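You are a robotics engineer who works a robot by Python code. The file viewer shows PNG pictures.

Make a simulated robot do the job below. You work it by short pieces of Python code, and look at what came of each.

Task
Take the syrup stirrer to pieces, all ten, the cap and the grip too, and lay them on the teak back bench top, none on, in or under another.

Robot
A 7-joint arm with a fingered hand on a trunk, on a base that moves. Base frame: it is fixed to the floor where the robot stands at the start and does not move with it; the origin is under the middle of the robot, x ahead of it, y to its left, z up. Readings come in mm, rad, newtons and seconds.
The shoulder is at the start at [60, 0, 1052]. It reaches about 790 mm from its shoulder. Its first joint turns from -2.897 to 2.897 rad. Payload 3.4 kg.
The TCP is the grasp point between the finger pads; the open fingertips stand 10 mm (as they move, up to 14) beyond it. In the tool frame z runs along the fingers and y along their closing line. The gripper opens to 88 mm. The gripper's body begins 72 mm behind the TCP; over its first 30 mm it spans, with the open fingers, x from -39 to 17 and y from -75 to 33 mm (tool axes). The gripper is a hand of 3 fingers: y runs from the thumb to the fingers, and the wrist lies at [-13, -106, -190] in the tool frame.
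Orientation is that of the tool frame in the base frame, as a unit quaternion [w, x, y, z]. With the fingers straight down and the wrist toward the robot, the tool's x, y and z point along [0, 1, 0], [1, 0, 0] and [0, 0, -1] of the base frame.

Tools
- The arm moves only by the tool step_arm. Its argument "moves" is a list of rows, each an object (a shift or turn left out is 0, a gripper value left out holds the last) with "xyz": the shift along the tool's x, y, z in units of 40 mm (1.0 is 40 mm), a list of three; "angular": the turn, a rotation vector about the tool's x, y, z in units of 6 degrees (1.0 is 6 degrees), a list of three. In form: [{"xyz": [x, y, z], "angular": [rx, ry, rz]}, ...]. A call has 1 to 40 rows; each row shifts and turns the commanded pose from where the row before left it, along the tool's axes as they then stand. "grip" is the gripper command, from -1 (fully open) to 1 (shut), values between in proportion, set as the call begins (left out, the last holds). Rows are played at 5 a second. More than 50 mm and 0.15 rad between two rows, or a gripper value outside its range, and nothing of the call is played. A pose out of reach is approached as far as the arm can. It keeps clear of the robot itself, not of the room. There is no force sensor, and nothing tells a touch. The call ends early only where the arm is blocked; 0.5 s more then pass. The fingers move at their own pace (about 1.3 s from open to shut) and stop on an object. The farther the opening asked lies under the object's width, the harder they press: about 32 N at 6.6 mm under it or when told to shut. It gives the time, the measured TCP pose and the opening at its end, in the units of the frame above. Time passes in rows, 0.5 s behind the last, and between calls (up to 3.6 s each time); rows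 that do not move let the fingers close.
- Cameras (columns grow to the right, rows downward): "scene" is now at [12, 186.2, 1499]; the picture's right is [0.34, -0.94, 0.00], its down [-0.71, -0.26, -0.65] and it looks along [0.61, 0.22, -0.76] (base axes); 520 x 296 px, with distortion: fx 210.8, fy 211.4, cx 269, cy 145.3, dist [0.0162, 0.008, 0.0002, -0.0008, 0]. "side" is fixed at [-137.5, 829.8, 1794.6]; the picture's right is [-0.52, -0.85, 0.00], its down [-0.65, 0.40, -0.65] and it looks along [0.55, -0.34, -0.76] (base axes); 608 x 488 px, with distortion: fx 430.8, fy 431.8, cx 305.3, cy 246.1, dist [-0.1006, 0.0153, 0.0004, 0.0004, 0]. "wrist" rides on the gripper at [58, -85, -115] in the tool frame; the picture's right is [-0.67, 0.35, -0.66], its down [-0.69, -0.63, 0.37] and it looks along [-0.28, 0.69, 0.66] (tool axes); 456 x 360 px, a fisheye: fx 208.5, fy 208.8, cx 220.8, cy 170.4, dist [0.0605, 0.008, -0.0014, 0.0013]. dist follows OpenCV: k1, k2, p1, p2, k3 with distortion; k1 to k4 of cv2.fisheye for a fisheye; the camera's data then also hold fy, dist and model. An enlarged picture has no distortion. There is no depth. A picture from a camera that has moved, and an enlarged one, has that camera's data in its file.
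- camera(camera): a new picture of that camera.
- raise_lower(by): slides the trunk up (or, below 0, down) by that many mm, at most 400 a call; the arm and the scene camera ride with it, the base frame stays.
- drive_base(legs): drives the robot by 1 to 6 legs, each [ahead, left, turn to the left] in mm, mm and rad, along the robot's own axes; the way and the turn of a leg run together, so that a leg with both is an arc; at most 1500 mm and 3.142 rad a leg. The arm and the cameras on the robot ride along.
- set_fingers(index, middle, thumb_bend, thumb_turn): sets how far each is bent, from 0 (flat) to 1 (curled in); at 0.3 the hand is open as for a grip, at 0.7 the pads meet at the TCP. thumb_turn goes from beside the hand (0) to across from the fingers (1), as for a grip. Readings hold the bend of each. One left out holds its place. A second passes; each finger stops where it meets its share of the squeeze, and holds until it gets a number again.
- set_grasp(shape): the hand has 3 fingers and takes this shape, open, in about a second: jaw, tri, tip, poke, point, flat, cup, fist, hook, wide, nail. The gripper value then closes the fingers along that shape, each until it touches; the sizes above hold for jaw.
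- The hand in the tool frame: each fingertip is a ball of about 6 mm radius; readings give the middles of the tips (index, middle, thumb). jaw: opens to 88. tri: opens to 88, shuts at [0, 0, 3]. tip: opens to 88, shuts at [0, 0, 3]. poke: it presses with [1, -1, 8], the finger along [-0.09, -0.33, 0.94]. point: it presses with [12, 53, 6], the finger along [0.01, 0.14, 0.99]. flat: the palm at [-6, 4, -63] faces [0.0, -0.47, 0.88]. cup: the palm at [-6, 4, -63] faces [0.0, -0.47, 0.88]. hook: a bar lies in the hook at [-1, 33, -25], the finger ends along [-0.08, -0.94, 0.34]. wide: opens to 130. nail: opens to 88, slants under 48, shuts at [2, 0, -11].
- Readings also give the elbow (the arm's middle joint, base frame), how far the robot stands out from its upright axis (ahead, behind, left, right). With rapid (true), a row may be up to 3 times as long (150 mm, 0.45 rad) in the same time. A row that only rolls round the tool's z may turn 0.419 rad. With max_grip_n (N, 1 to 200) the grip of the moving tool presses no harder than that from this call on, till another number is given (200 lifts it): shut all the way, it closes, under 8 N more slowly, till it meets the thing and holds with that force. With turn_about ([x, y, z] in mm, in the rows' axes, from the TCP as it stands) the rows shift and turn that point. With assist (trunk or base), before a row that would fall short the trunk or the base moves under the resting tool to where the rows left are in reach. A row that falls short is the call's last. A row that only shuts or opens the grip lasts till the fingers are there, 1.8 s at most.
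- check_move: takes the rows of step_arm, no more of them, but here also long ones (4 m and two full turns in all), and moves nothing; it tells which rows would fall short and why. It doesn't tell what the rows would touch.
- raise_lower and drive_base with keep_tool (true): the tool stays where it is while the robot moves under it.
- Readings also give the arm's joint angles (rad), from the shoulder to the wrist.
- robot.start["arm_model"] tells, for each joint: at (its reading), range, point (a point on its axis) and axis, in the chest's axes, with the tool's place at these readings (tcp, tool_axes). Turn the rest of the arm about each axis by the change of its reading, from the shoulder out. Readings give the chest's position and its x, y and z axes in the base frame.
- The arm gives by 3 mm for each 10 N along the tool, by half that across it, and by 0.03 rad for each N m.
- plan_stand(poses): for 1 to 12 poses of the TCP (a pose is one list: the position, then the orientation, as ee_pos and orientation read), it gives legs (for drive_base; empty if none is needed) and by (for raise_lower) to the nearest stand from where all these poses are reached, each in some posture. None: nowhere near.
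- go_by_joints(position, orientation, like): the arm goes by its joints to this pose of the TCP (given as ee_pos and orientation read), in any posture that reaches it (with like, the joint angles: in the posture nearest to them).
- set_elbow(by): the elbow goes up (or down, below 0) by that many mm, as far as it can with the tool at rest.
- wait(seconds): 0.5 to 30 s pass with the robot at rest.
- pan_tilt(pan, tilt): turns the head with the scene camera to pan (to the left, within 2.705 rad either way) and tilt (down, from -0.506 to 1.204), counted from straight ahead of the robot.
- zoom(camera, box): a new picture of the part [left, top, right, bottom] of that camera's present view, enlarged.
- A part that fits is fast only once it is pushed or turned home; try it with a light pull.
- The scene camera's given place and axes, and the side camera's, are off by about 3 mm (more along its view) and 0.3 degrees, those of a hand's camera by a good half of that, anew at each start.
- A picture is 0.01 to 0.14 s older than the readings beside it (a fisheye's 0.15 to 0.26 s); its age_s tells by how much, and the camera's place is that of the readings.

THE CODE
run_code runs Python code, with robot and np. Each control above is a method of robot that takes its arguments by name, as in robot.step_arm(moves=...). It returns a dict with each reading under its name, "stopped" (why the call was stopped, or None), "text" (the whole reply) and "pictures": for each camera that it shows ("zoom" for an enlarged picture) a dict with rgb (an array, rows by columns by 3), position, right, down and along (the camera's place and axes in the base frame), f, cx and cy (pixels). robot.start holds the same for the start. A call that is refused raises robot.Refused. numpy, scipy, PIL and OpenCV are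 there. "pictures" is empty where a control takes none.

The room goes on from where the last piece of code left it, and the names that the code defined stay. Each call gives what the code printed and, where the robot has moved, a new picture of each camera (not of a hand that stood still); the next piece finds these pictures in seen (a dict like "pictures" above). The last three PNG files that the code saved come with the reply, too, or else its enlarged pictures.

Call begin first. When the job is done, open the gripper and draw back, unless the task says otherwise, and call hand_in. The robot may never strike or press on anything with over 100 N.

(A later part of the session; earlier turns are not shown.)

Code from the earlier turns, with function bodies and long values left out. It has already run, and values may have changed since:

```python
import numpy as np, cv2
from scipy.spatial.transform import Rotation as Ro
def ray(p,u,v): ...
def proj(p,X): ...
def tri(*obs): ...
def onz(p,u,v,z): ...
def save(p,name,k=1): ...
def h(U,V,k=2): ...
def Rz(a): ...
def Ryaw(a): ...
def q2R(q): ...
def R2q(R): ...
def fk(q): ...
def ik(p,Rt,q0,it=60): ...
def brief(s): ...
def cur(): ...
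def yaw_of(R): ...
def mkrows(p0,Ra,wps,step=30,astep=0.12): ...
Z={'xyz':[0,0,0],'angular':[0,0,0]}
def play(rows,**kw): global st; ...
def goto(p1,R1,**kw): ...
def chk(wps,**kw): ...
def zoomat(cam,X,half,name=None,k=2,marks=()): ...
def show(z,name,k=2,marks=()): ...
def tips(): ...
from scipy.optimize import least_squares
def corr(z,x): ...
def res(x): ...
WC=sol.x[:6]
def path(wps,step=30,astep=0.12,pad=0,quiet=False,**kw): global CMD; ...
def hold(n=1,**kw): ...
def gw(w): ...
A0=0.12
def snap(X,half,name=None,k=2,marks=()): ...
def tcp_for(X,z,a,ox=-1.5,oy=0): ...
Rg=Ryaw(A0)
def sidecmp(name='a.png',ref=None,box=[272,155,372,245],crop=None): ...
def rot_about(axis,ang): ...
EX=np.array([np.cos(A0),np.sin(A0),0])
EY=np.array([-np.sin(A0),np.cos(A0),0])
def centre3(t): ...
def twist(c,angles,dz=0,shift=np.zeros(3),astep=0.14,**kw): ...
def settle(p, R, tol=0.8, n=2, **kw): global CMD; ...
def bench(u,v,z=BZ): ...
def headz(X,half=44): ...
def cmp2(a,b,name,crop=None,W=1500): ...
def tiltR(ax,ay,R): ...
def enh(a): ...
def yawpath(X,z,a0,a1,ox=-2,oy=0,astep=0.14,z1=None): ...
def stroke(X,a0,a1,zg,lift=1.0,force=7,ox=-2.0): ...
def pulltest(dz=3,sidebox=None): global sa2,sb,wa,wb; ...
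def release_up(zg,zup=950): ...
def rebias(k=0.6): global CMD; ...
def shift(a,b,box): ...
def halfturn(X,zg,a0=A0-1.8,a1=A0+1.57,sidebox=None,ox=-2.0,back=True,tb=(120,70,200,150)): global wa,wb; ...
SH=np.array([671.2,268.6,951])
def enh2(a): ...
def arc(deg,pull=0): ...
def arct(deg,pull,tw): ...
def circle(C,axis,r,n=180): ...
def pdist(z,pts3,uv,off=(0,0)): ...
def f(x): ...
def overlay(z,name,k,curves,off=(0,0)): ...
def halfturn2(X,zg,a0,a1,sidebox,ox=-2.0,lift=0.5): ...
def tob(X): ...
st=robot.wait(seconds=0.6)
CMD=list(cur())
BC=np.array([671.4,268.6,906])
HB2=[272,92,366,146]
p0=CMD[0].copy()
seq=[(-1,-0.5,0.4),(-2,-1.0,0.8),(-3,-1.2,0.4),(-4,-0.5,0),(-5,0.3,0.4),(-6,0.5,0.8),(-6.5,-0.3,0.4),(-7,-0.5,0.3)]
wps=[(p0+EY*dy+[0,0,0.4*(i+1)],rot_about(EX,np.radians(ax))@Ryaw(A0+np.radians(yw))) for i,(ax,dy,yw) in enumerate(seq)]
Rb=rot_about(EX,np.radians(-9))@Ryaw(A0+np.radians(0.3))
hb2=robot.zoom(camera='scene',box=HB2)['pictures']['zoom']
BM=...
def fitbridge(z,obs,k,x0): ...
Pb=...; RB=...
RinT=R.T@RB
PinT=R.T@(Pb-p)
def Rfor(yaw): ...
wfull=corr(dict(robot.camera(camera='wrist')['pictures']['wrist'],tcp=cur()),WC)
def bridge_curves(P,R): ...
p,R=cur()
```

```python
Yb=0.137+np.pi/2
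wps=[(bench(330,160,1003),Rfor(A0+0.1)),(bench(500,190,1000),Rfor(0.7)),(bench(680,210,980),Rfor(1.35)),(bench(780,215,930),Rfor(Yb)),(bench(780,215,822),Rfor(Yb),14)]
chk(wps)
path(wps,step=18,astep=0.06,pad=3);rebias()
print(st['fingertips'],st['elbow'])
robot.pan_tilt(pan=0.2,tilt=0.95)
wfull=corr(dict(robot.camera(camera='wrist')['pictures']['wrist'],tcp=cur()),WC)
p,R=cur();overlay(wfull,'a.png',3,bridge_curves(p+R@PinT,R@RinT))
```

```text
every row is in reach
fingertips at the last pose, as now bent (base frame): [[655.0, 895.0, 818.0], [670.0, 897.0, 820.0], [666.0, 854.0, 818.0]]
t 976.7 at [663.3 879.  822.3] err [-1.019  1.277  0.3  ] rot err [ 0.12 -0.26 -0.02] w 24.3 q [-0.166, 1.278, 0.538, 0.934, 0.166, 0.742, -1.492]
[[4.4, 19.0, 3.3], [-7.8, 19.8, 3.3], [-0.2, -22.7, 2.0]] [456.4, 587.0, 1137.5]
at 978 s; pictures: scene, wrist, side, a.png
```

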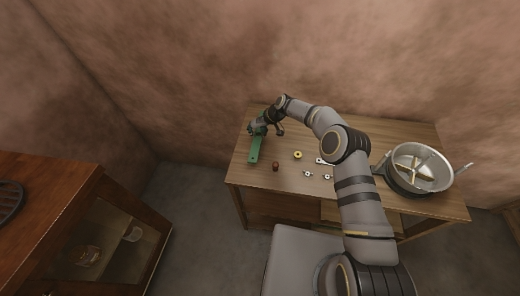

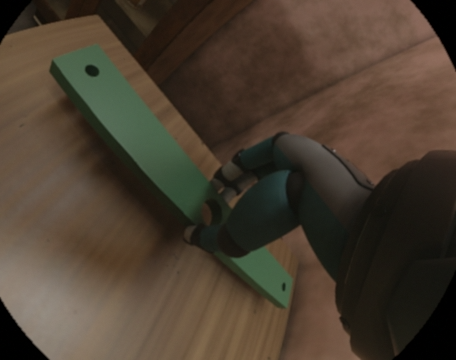

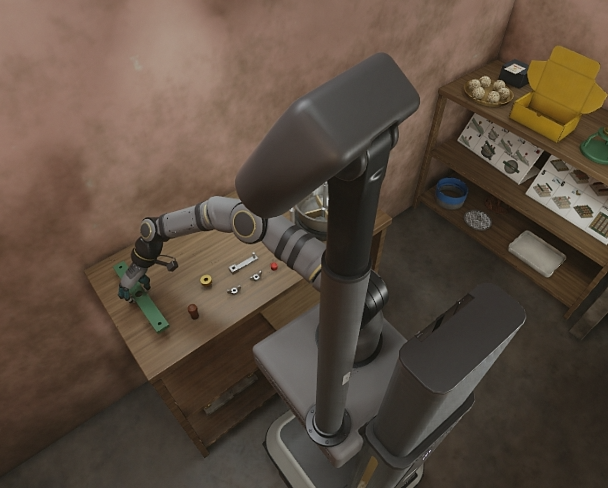

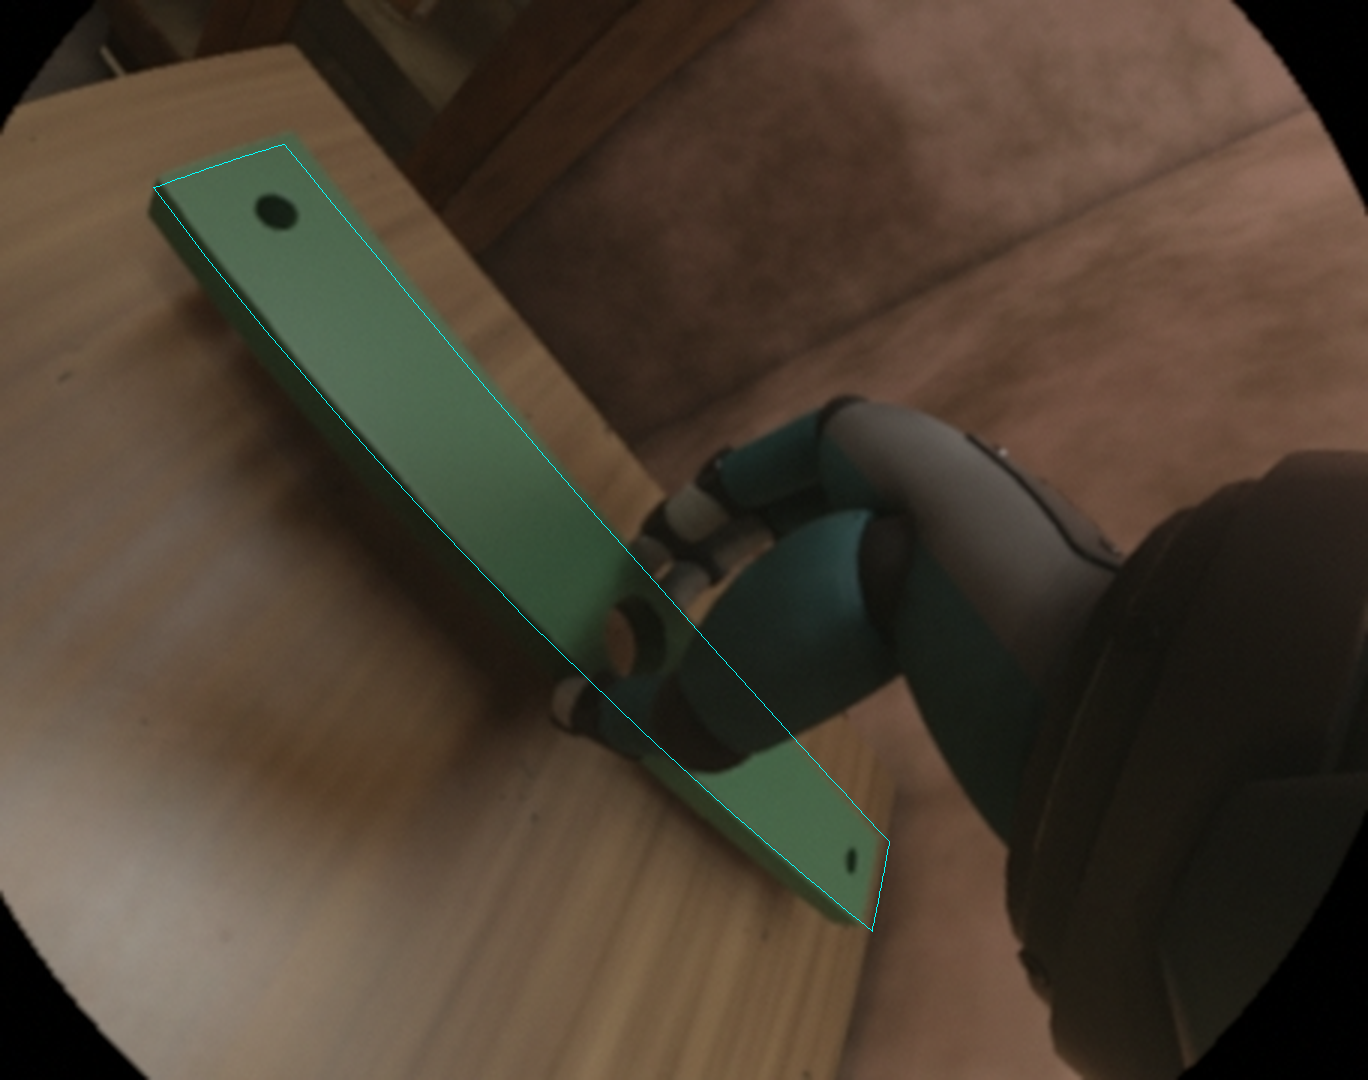

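```python
p,R=cur()
Pb,RB=fitbridge(wfull,{'FL':(160,178),'BL':(292,131),'FR':(863,923),'BR':(876,836),'hL':(277,212),'hR':(851,861),'hC':(635,637),'FLb':(149,210)},3,np.r_[p,0,0,Yb])
RinT=R.T@RB;PinT=R.T@(Pb-p);print(PinT)
Rl=Rfor(Yb)
path([(bench(780,215,800),Rl,5),(bench(780,215,791),Rl,1.5)],astep=0.02,pad=2)
print(st['fingertips'])
hold(1,grip=1,max_grip_n=5)
hold(1,grip=gw(58));hold(1)
goto(bench(780,215,880),Rl,step=12,pad=2)
zq=snap(bench(780,215),130,'a.png',1.5)
```

```text
fit [663.321 879.754 823.33 ] cost 1.3 normal [0.034 0.012 0.999] long [-0.988 -0.15   0.035]
[-0.228  0.757 -1.002]
t 980.8 at [665.2 876.7 791.9] err [ 0.881 -1.023  0.9  ] rot err [-0.06  0.04  0.11] w 23.9 q [-0.152, 1.337, 0.552, 0.948, 0.166, 0.653, -1.55]
[[4.4, 19.0, 3.3], [-7.8, 19.8, 3.3], [1.4, -22.6, 2.6]]
t 981.6 at [664.9 876.9 792. ] err [ 0.581 -0.823  1.   ] w 29.1 tips [[4.9, 19.9, 3.4], [-10.3, 19.0, 3.0], [2.3, -24.3, 2.5]] None
t 982.9 at [665.2 876.7 792.2] err [ 0.881 -1.023  1.2  ] w 56.2 tips [[4.9, 33.6, 3.3], [-9.6, 34.4, 3.7], [0.8, -35.6, 2.1]] None
t 983.2 at [665.2 876.7 792.2] err [ 0.881 -1.023  1.2  ] w 57.6 tips [[5.2, 34.6, 3.1], [-9.6, 34.4, 3.7], [-0.3, -35.9, 3.0]] None
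t 985.4 at [664.3 877.7 879.7] err [-0.019 -0.023 -0.3  ] rot err [-0.06  0.16 -0.  ] w 57.7 q [-0.127, 1.115, 0.557, 1.052, 0.169, 0.74, -1.447]
at 985 s; pictures: scene, wrist, side, a.png
```

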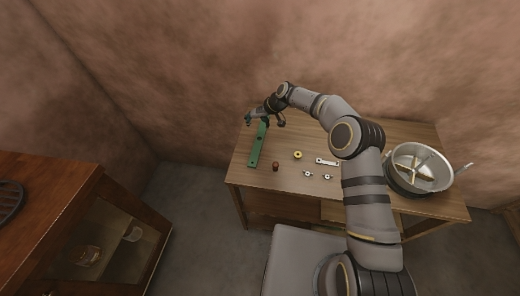

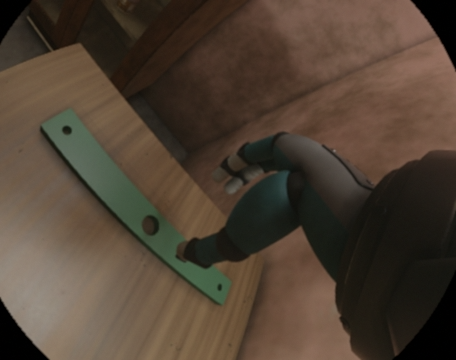

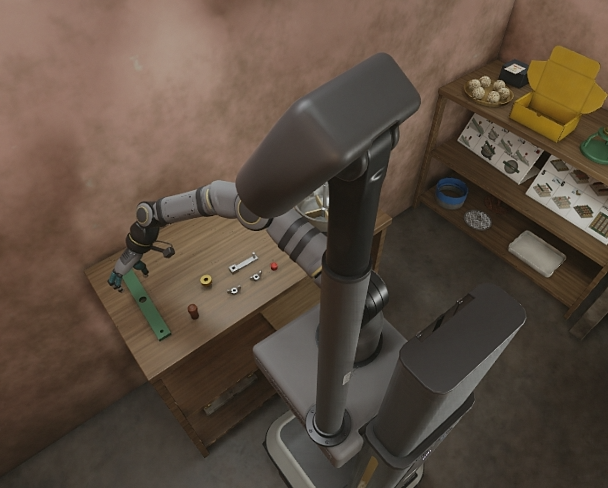

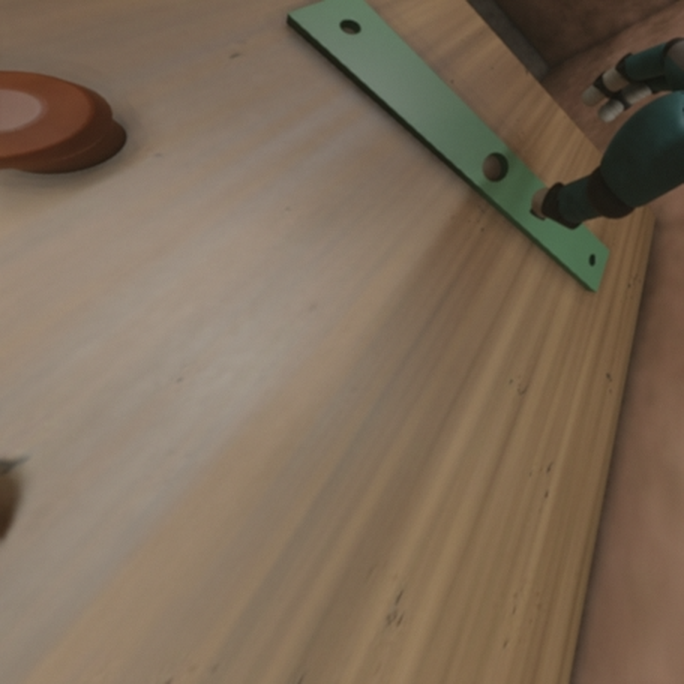

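```python
robot.pan_tilt(pan=-0.35,tilt=0.95)
path([(bench(760,215,980),Ryaw(1.6)),(bench(480,180,1010),Ryaw(0.6)),(tcp_for(SH,1010,A0,-2)+[0,60,0],Rg)],step=30,astep=0.1,pad=3,grip=gw(45));rebias()
zp1=snap(SH-[0,0,100],100,'a.png',2,[SH])
goto(tcp_for(SH,990,A0,-2)+[10,-50,0],Ryaw(A0-0.7),pad=3);rebias(0.4)
zp2=snap(SH-[0,0,100],100,'b.png',2,[SH])
```

```text
t 992.7 at [ 672.1  331.3 1009.9] err [ 1.139  0.714 -0.1  ] rot err [ 0.25 -0.07  0.02] w 45.0 q [0.716, 0.349, 0.12, 1.744, 0.607, 0.595, -1.061]
t 994.6 at [681.6 218.6 989.9] err [ 0.639 -1.986 -0.1  ] rot err [-0.01  0.26 -0.05] w 45.0 q [0.414, 0.518, -0.326, 1.59, 0.328, 0.428, -0.218]
at 995 s; pictures: scene, wrist, side, a.png, b.png
```

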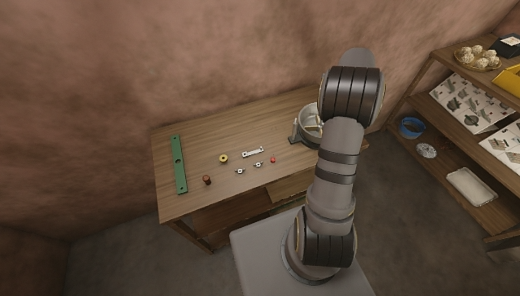

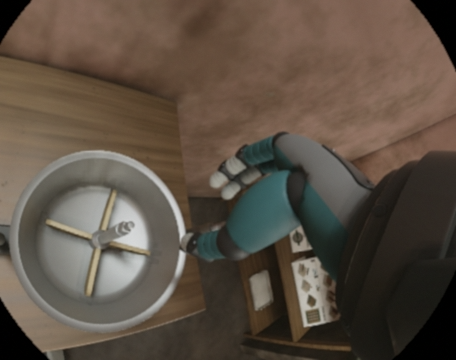

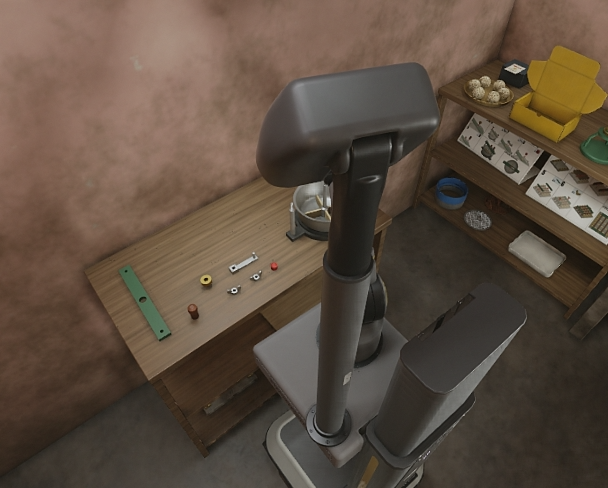

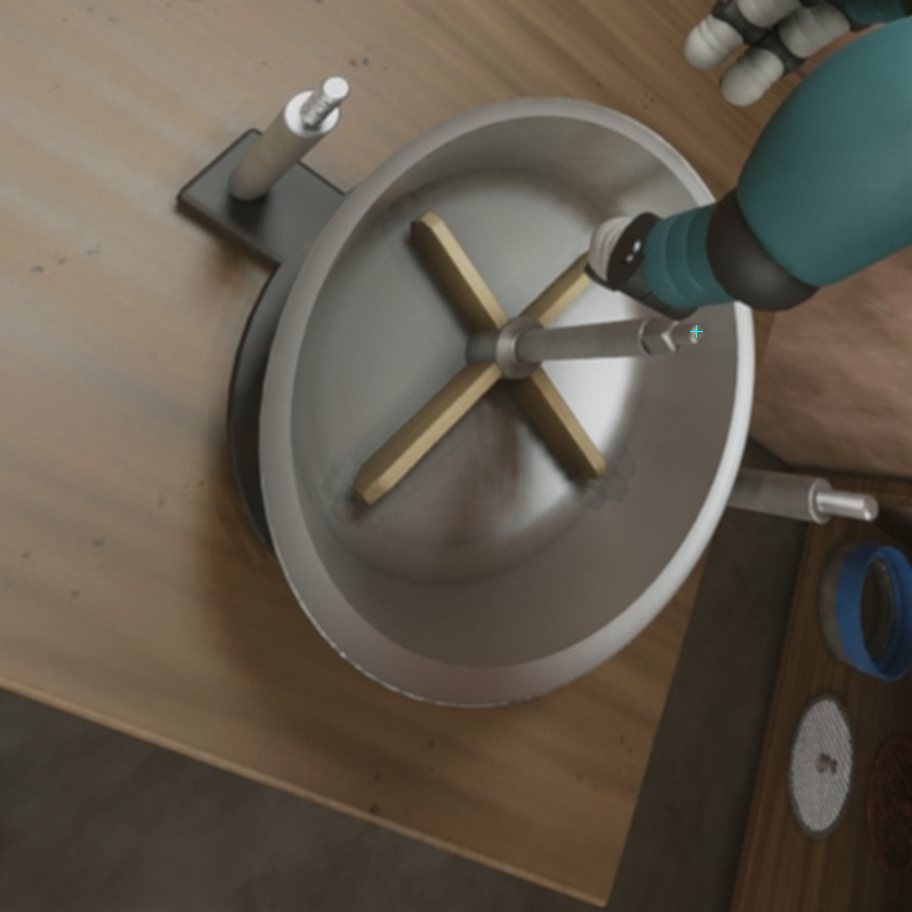

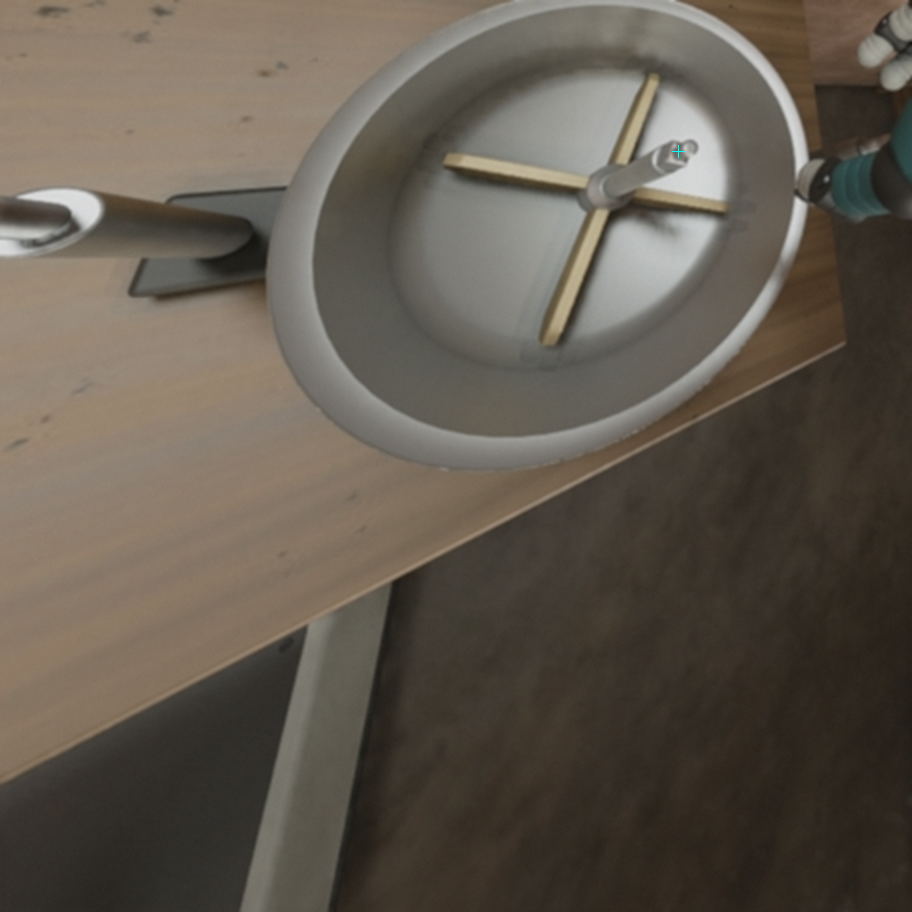

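```python
for n,a,b in [('top',(696,333),(691,148)),('blade L',(430,219),(455,160)),('blade near',(372,493),(551,337)),('blade R',(597,467),(722,207)),('hub top',(520,347),(607,188)),('corner',(605,906),(845,345))]:
    print(n,tri((zp1,*h(*a)),(zp2,*h(*b))))
def fitcircle(obs,x0):
    def f(x):
        return [pdist(z,circle(x[:3],[x[4],x[5],1],x[3],360),np.array(h(u,v))) for z,u,v in obs]+[x[4]*100,x[5]*100]
    s=least_squares(f,np.r_[x0,0,0]);print(s.x,round(s.cost,1));return s.x
outer=[(zp1,540,97),(zp1,752,380),(zp1,470,706),(zp1,261,440),(zp1,330,640),(zp1,680,585),(zp1,400,152),(zp1,670,150),(zp2,267,280),(zp2,480,469),(zp2,808,195),(zp2,700,15),(zp2,380,75),(zp2,330,412),(zp2,720,372)]
inner=[(zp1,540,115),(zp1,737,390),(zp1,470,666),(zp1,292,430),(zp1,350,618),(zp1,650,585),(zp2,313,265),(zp2,505,437),(zp2,795,180),(zp2,600,4),(zp2,400,92),(zp2,700,363)]
floor=[(zp1,450,580),(zp1,500,168),(zp1,642,370),(zp1,345,530),(zp2,388,250),(zp2,520,366),(zp2,735,185),(zp2,600,68)]
RO=fitcircle(outer,[671,268,868,95]);RI=fitcircle(inner,[671,268,868,88]);RF=fitcircle(floor,[671,268,798,68])
overlay(zp1,'a.png',1.5,[circle(r[:3],[0,0,1],r[3]) for r in (RO,RI,RF)])
```

```text
top (array([674.828, 262.339, 942.279]), [0.7, 0.7])
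blade L (array([687.686, 331.497, 813.376]), [0.7, 0.7])
blade near (array([605.718, 276.134, 814.965]), [0.1, 0.1])
blade R (array([661.819, 197.04 , 814.514]), [0.4, 0.4])
hub top (array([672.398, 266.488, 826.098]), [0.3, 0.3])
corner (array([557.074,  69.782, 774.036]), [0.5, 0.5])
[673.796 263.26  861.999 102.56    0.005   0.001] 6.1
[673.651 262.79  858.616  95.21   -0.008  -0.006] 10.0
[671.896 266.389 809.384  79.126   0.008  -0.003] 10.2
at 995 s; pictures: a.png
```

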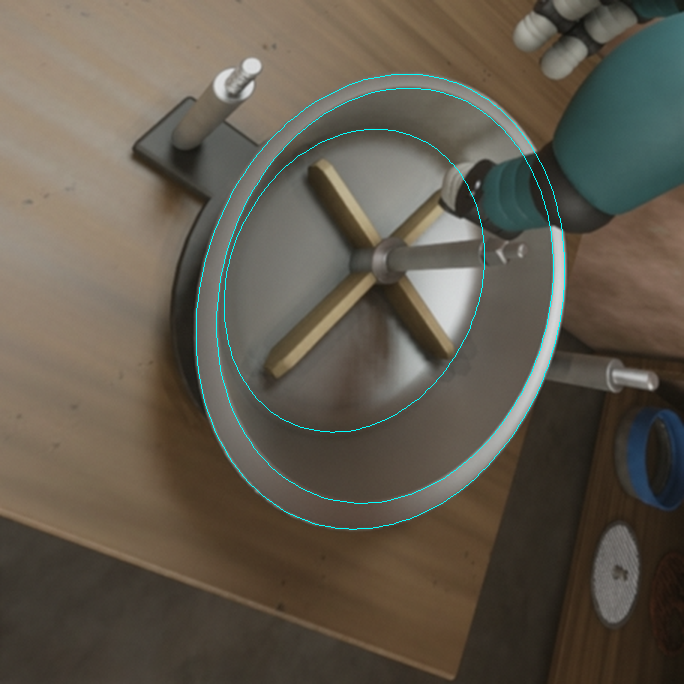

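```python
print(onz(zp1,*h(696,333),951),onz(zp2,*h(691,148),951))
goto(tcp_for(SH,968,A0,-2),Rg,pad=3,grip=gw(40));rebias(0.4)
zp3=snap(SH-[0,0,25],50,'a.png',1.5,[SH,SH-[0,0,24]])
```

```text
[670.744 268.366 951.   ] [672.706 264.593 951.   ]
t 996.5 at [671.5 270.6 966.6] err [ 0.539  0.014 -1.4  ] rot err [0.  0.  0.1] w 40.3 q [0.911, 0.538, 0.229, 1.625, 0.592, 0.583, -1.194]
at 997 s; pictures: scene, wrist, side, a.png
```

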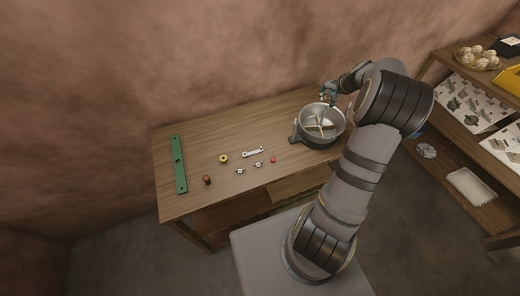

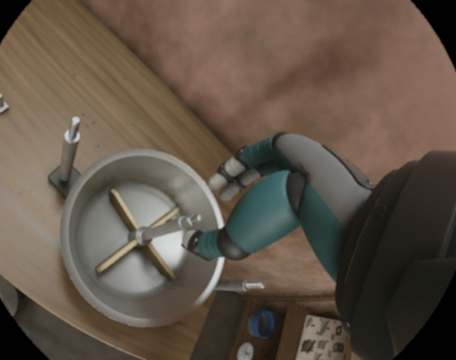

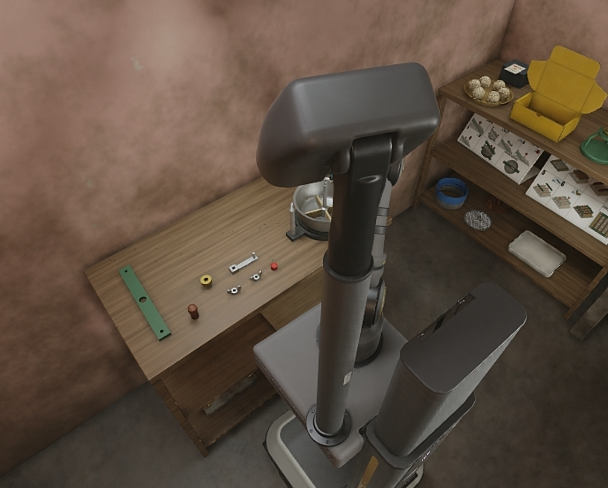

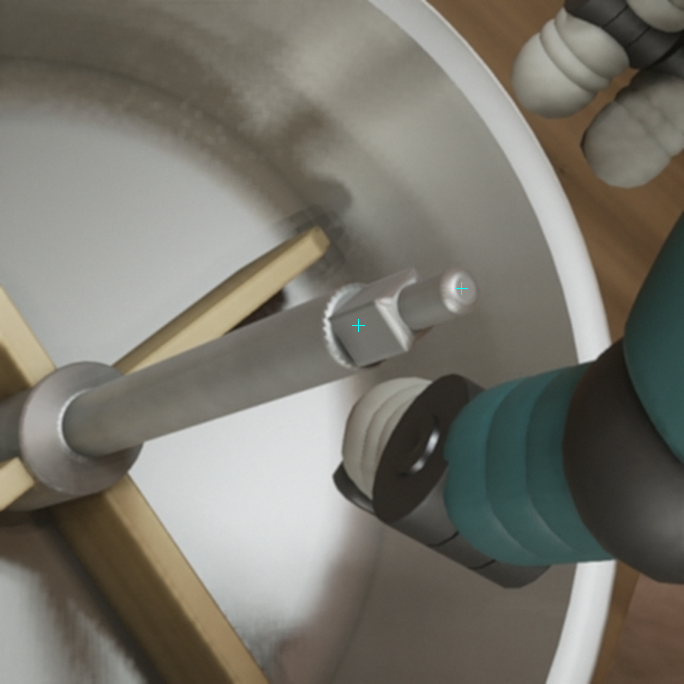

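```python
goto(tcp_for(SH,921,A0,-1.8),Rg,step=8,pad=2)
hold(1,grip=1,max_grip_n=7);hold(2)
hold(2,grip=1,max_grip_n=12)
print(centre3(st['fingertips']))
ha=robot.zoom(camera='scene',box=HB2)['pictures']['zoom']
wa=robot.zoom(camera='wrist',box=[80,150,260,310])['pictures']['zoom']
goto(CMD[0]+[0,0,10],Rg,step=2,pad=2)
print(st['fingertips'])
hb=robot.zoom(camera='scene',box=HB2)['pictures']['zoom']
wb=robot.zoom(camera='wrist',box=[80,150,260,310])['pictures']['zoom']
cmp2(ha,hb,'a.png',crop=(130,30,430,296),W=1600);cmp2(wa,wb,'b.png',W=1600)
```

```text
t 998.2 at [670.6 269.  921.4] err [-0.385 -1.387  0.4  ] rot err [ 0.16  0.01 -0.07] w 40.3 q [0.946, 0.63, 0.274, 1.655, 0.635, 0.48, -1.29]
t 1000.5 at [670.7 269.  921.2] err [-0.285 -1.387  0.2  ] w 5.9 tips [[5.0, 3.8, 2.4], [-9.4, 9.6, 4.7], [0.1, -8.0, 2.3]] None
t 1001.6 at [670.8 269.  921.3] err [-0.185 -1.387  0.3  ] w 5.8 tips [[3.3, 3.5, 2.4], [-9.3, 10.6, 3.0], [0.6, -7.9, 2.4]] None
t 1002.4 at [670.8 269.2 921.5] err [-0.185 -1.187  0.5  ] w 3.2 tips [[5.1, 0.3, 1.7], [-9.9, 9.4, 2.7], [1.2, -5.1, 1.3]] None
(array([-3.767,  2.596]), np.float64(9.159869973412105))
t 1004.5 at [670.9 270.6 932.4] err [-0.085  0.213  1.4  ] rot err [ 0.08  0.09 -0.07] w 0.1 q [0.937, 0.609, 0.262, 1.648, 0.625, 0.501, -1.267]
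[[5.3, 2.2, 3.7], [-9.0, 4.4, 2.8], [-0.9, -2.4, 0.5]]
at 1004 s; pictures: scene, wrist, side, a.png, b.png
```

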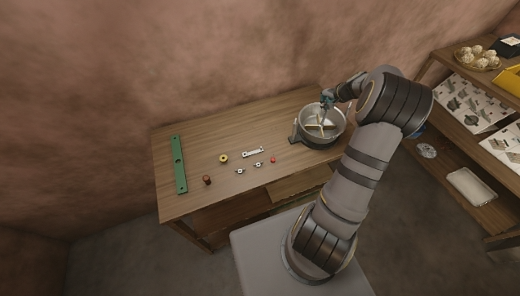

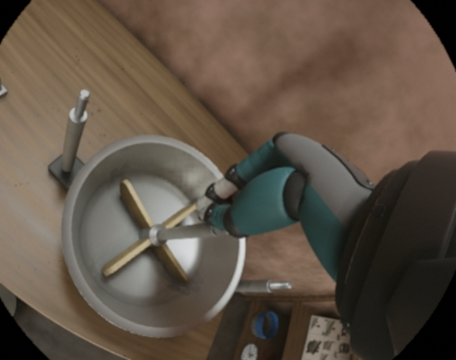

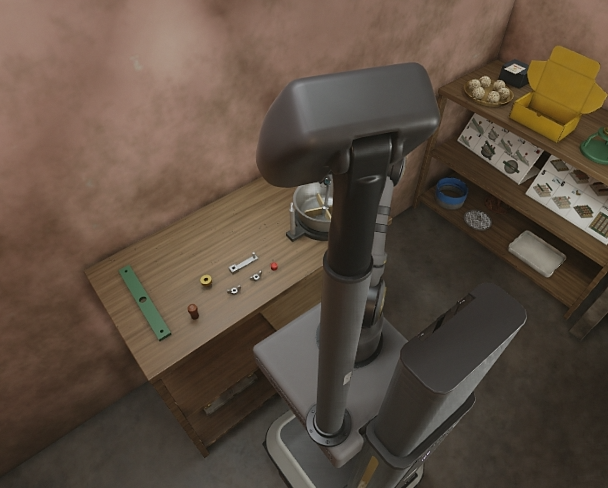

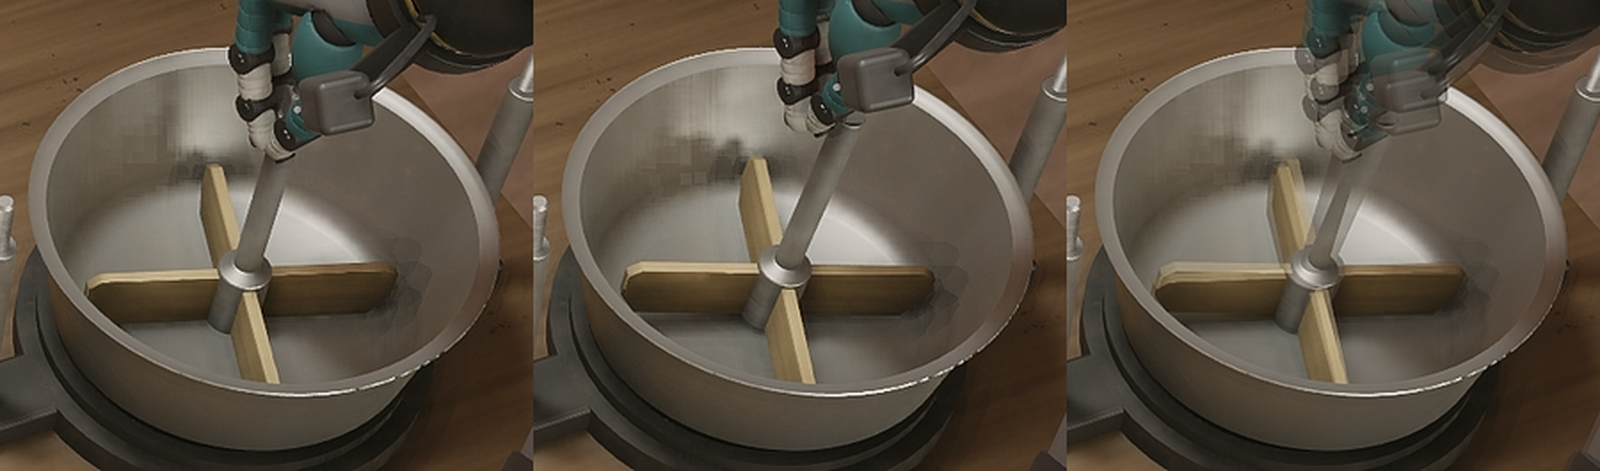

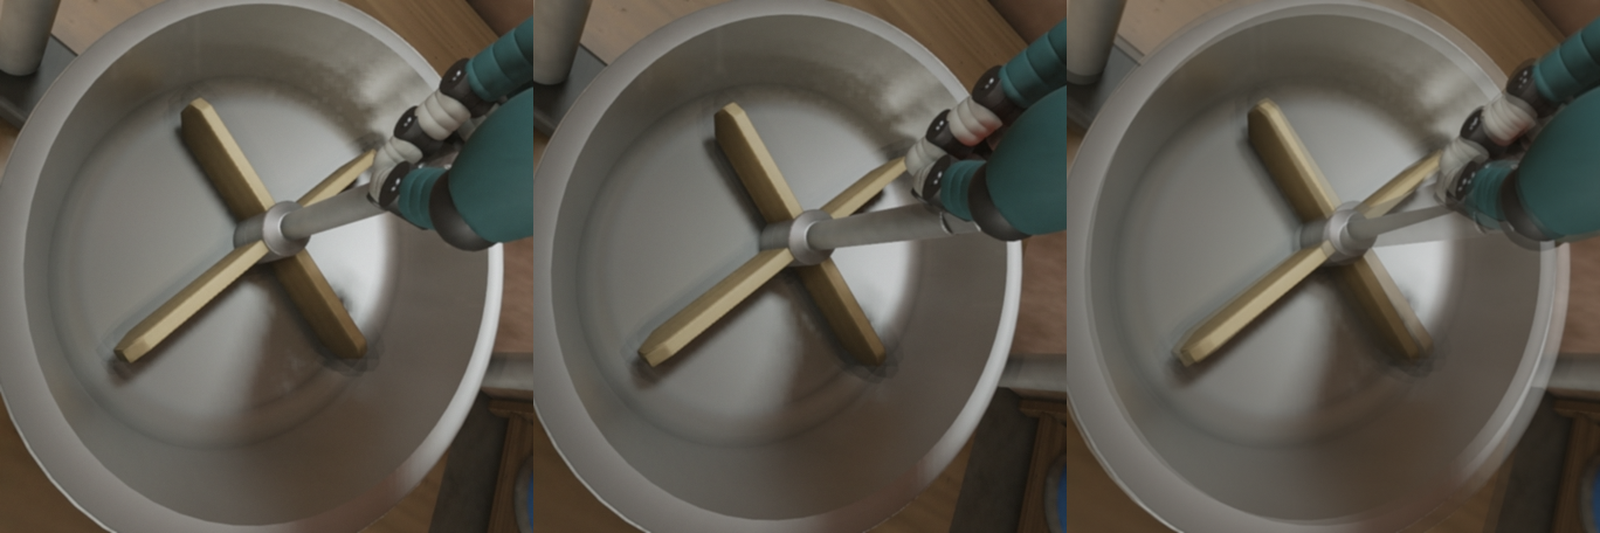

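```python
hold(2,grip=gw(8));hold(2,grip=gw(16));hold(2,grip=gw(40))
goto(tcp_for(SH,1000,A0,-2),Rg,step=10,pad=2)
hb=robot.zoom(camera='scene',box=HB2)['pictures']['zoom'];cmp2(ha,hb,'a.png',crop=(130,30,430,296),W=1600)
for shp in ('tri','tip','jaw'):
    st=robot.set_grasp(shape=shp);print(shp,st['fingertips'],st['bend'])
    for w in (20,10,5):
        play([Z,Z],grip=gw(w),max_grip_n=15);print('  ',w,st['gripper_width'],st['fingertips'],st['bend'])
hold(1,grip=gw(40))
```

```text
t 1005.7 at [671.  270.6 932.2] err [0.015 0.213 1.2  ] w 8.9 tips [[5.3, 9.8, 3.0], [-10.8, 8.6, 3.5], [1.2, -12.3, 2.3]] None
t 1006.5 at [670.8 270.1 932.2] err [-0.185 -0.287  1.2  ] w 16.7 tips [[5.3, 13.3, 3.4], [-9.1, 14.4, 4.6], [0.0, -16.4, 2.2]] None
t 1007.7 at [670.9 270.3 932.2] err [-0.085 -0.087  1.2  ] w 38.6 tips [[4.8, 25.7, 3.1], [-10.1, 26.2, 4.1], [0.0, -27.2, 2.4]] None
t 1009.6 at [ 670.6  271.3 1001.2] err [-0.361  0.714  1.2  ] rot err [ 0.08  0.09 -0.07] w 38.6 q [0.89, 0.476, 0.204, 1.595, 0.553, 0.661, -1.119]
tri [[6.7, 48.8, 1.9], [-6.9, 49.7, 3.8], [-0.5, -48.7, 1.8]] [0.3, 0.31, 0.33, 0.97]
   20 20.1 [[6.9, 14.5, 2.8], [-7.1, 16.1, 3.1], [0.2, -16.0, 1.8]] [0.62, 0.62, 0.61, 1.0]
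   10 8.0 [[7.6, 10.0, 4.9], [-7.9, 9.8, 3.0], [-0.1, -10.1, 1.4]] [0.66, 0.66, 0.66, 1.0]
   5 5.4 [[6.9, 6.9, 3.1], [-7.1, 9.3, 3.1], [0.4, -8.0, 1.9]] [0.69, 0.68, 0.67, 1.0]
tip [[-0.1, 47.8, 1.9], [-6.7, -3.3, -36.9], [-0.3, -48.6, 2.3]] [0.31, 0.91, 0.35, 0.98]
   20 17.7 [[0.1, 14.9, 4.7], [-6.7, -3.4, -39.2], [0.0, -15.7, 1.7]] [0.61, 0.93, 0.62, 1.0]
   10 10.6 [[-0.7, 10.3, 3.1], [-7.3, -3.4, -40.2], [0.2, -11.2, 1.1]] [0.66, 0.93, 0.65, 1.0]
   5 5.0 [[1.2, 8.2, 3.0], [-7.7, -3.0, -39.0], [0.3, -7.7, 2.5]] [0.68, 0.93, 0.68, 1.0]
jaw [[2.5, 46.5, 2.4], [-9.9, 46.2, 3.9], [0.5, -47.6, 1.6]] [0.34, 0.34, 0.36, 0.98]
   20 20.2 [[5.4, 14.4, 2.6], [-9.0, 16.3, 3.6], [1.2, -13.7, 1.8]] [0.63, 0.61, 0.61, 1.0]
   10 8.2 [[4.9, 10.7, 4.5], [-9.4, 10.9, 3.0], [0.1, -11.5, 2.6]] [0.65, 0.66, 0.66, 1.0]
   5 6.2 [[5.1, 8.0, 3.0], [-9.4, 9.0, 2.8], [-0.9, -8.6, 2.4]] [0.69, 0.67, 0.67, 1.0]
t 1025.5 at [ 670.7  271.3 1001.4] err [-0.261  0.714  1.4  ] w 39.0 tips [[4.9, 26.3, 2.8], [-9.3, 26.4, 3.0], [-0.6, -25.9, 2.3]] None
at 1025 s; pictures: scene, wrist, side, a.png
```

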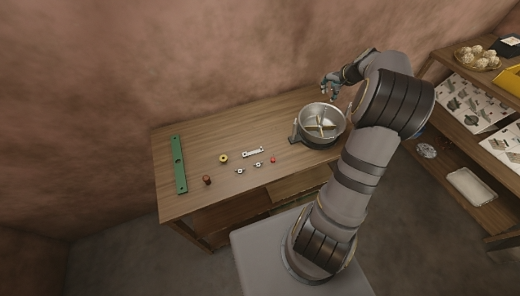

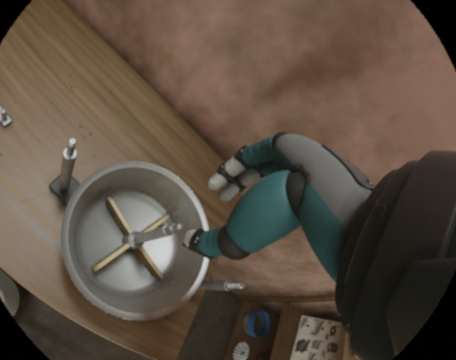

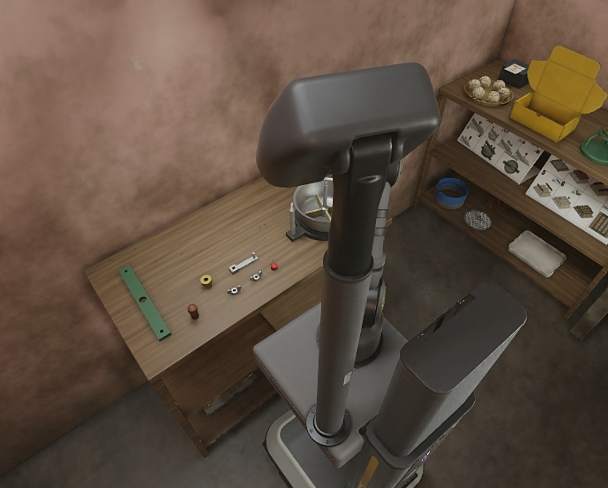

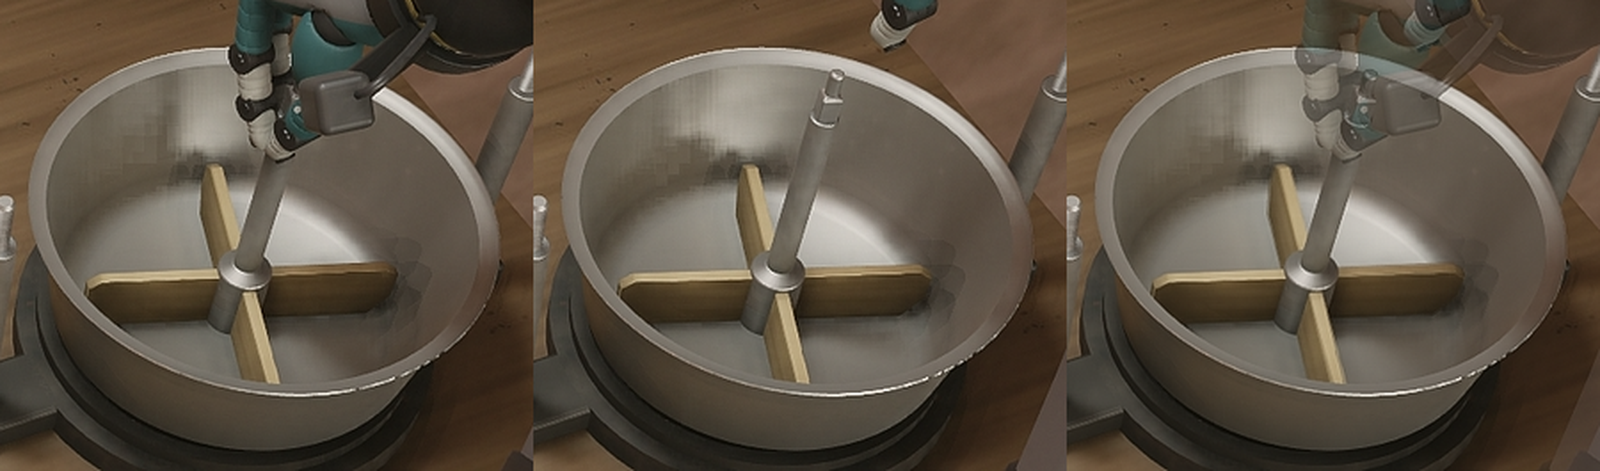

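```python
st=robot.set_grasp(shape='tri')
goto(tcp_for(SH,968,A0,0),Rg,step=12,pad=3,grip=gw(40));rebias(0.4)
zp3=snap(SH-[0,0,25],50,'c.png',1.3,[SH,SH-[0,0,24]])
```

```text
t 1028.2 at [672.1 267.  969.7] err [ 0.9 -1.6  1.7] rot err [ 0.08  0.09 -0.07] w 40.4 q [0.913, 0.538, 0.227, 1.616, 0.585, 0.593, -1.187]
at 1028 s; pictures: scene, wrist, side, c.png
```

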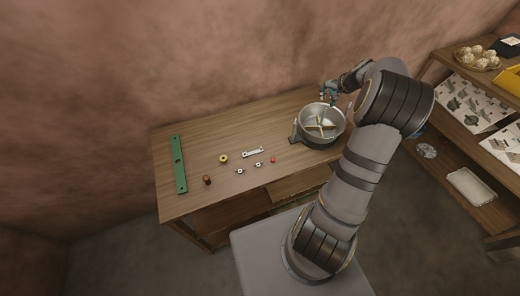

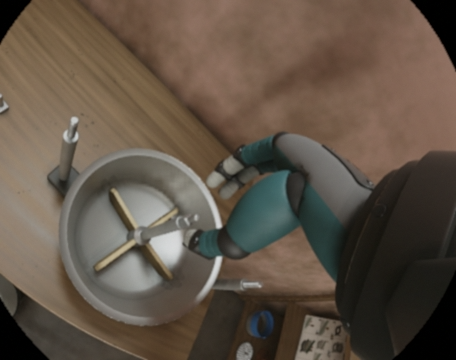

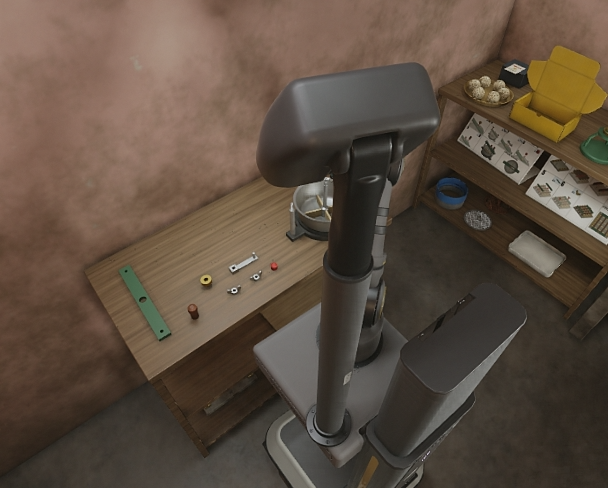

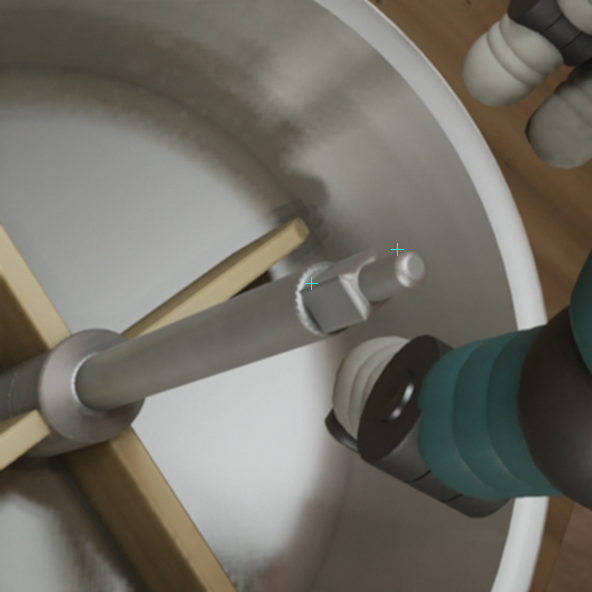

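```python
t=onz(zp3,*h(411,268,1.3),951);print(t)
p,R=cur();camn=CMD[0]+CMD[1]@(np.array([57.8,-85.2,-115.4])+WC[:3])
t2=onz(dict(zp3,position=camn),*h(411,268,1.3),951);print(t2)
SP=(t+t2)/2
goto(tcp_for(SP,921,A0,0,0),Rg,step=8,pad=2)
hold(1,grip=gw(18),max_grip_n=10)
hold(2,grip=gw(6));hold(1)
print(centre3(st['fingertips']))
ha=robot.zoom(camera='scene',box=HB2)['pictures']['zoom']
wa=robot.zoom(camera='wrist',box=[120,165,260,290])['pictures']['zoom']
goto(CMD[0]+[0,0,10],Rg,step=2,pad=2)
print(st['fingertips'])
hb=robot.zoom(camera='scene',box=HB2)['pictures']['zoom']
wb=robot.zoom(camera='wrist',box=[120,165,260,290])['pictures']['zoom']
cmp2(ha,hb,'a.png',crop=(130,30,430,296),W=1600);cmp2(wa,wb,'b.png',W=1600)
```

```text
[670.77  265.221 951.   ]
[671.249 266.185 951.   ]
t 1029.9 at [670.  266.4 921.7] err [-1.009  0.697  0.7  ] rot err [ 0.08  0.09 -0.07] w 40.6 q [0.951, 0.637, 0.272, 1.639, 0.628, 0.489, -1.29]
t 1031.4 at [670.3 266.9 921.4] err [-0.709  1.197  0.4  ] w 19.5 tips [[7.2, 15.8, 3.7], [-7.1, 14.4, 2.7], [-0.4, -14.9, 2.4]] None
t 1032.5 at [669.3 265.8 922.4] err [-1.709  0.097  1.4  ] w 8.9 tips [[6.2, 7.6, 1.9], [-6.8, 9.3, 3.2], [1.6, -9.2, 2.3]] None
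t 1032.9 at [669.5 265.8 922.5] err [-1.509  0.097  1.5  ] w 8.0 tips [[7.4, 5.4, 2.3], [-6.8, 9.3, 3.2], [1.6, -9.2, 2.3]] None
(array([-1.577,  0.514]), np.float64(10.220752524620307))
t 1035.0 at [670.1 266.  931.2] err [-0.909  0.297  0.2  ] rot err [ 0.    0.   -0.14] w 8.5 q [0.944, 0.616, 0.262, 1.635, 0.62, 0.511, -1.269]
[[6.2, 6.7, 2.6], [-7.3, 8.7, 3.1], [0.3, -9.7, 1.5]]
at 1035 s; pictures: scene, wrist, side, a.png, b.png
```

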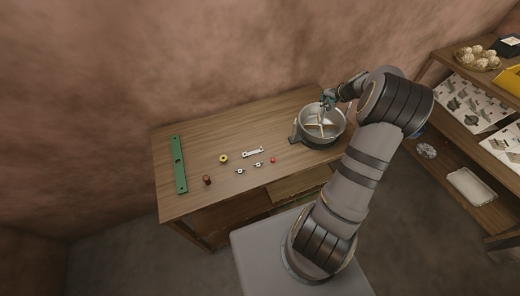

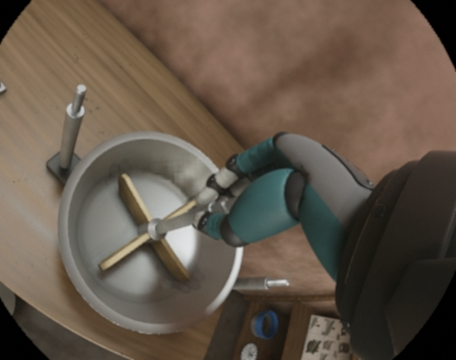

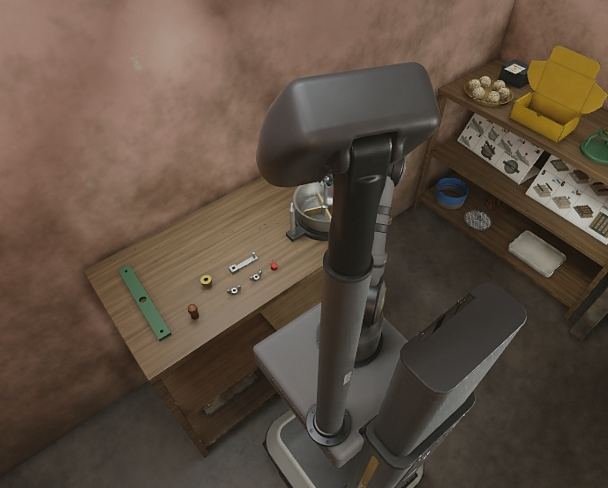

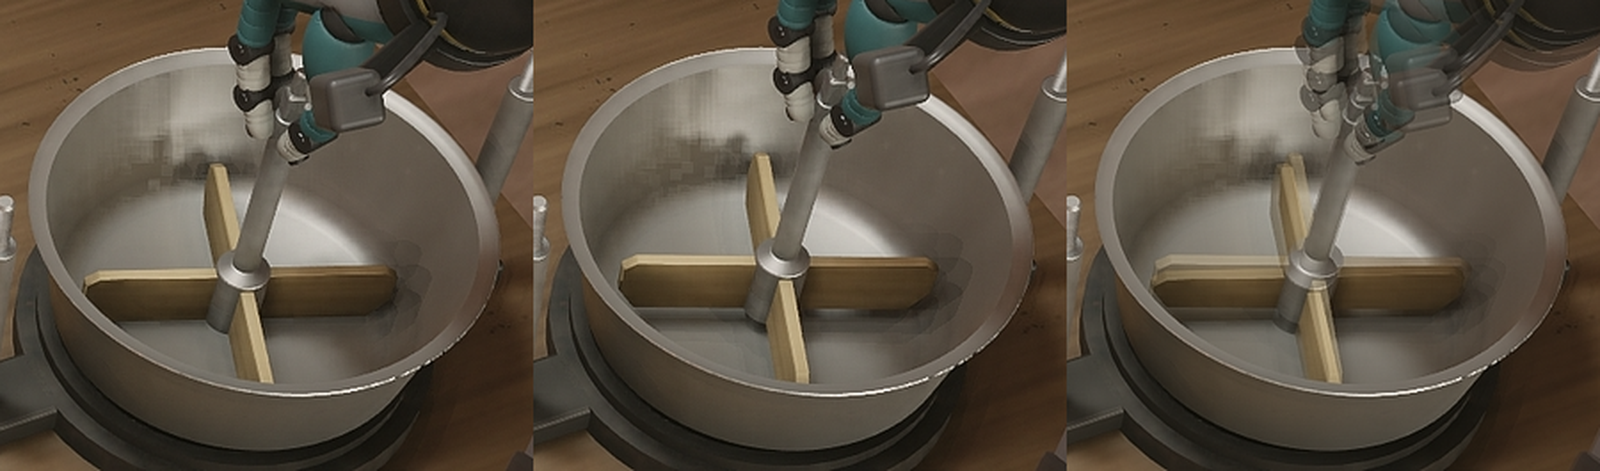

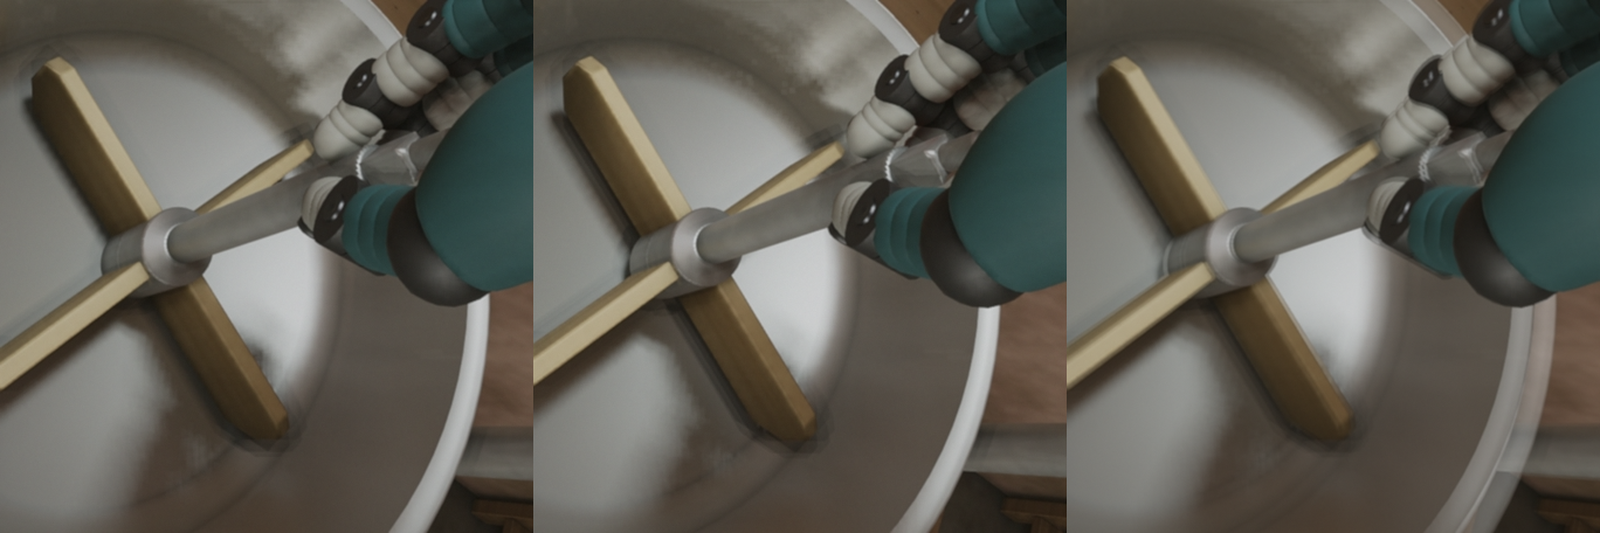

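```python
goto(CMD[0]+[0,0,30],Rg,step=5,pad=8)
wc=robot.zoom(camera='wrist',box=[120,165,260,290])['pictures']['zoom']
s=shift(wb,wc,(120,170,200,260));print('creep',s,st['fingertips'])
if abs(s[0])<5 and abs(s[1])<5:
    goto(np.r_[CMD[0][:2],1025],Rg,step=8,pad=2)
    wc=robot.zoom(camera='wrist',box=[120,165,260,290])['pictures']['zoom']
    print(shift(wb,wc,(120,170,200,260)),st['fingertips'])
cmp2(wb,wc,'b.png',W=1500)
P_p=bench(625,300)
chk([(bench(230,250,1025),Rg),(bench(430,285,1000),Rg),(P_p+[0,0,180],Ryaw(0.3)),(P_p+[0,0,125],Ryaw(0.3))])
```

```text
t 1038.5 at [670.8 265.6 962.1] err [-0.209 -0.103  1.1  ] rot err [ 0.    0.   -0.14] w 5.9 q [0.923, 0.555, 0.236, 1.616, 0.59, 0.579, -1.203]
creep (-20, 35, 0.73) [[7.2, 6.8, 3.2], [-7.6, 7.0, 3.1], [-0.3, -8.4, 2.0]]
every row is in reach
fingertips at the last pose, as now bent (base frame): [[774.0, 745.0, 901.0], [780.0, 731.0, 901.0], [759.0, 733.0, 901.0]]
at 1039 s; pictures: scene, wrist, side, b.png
```

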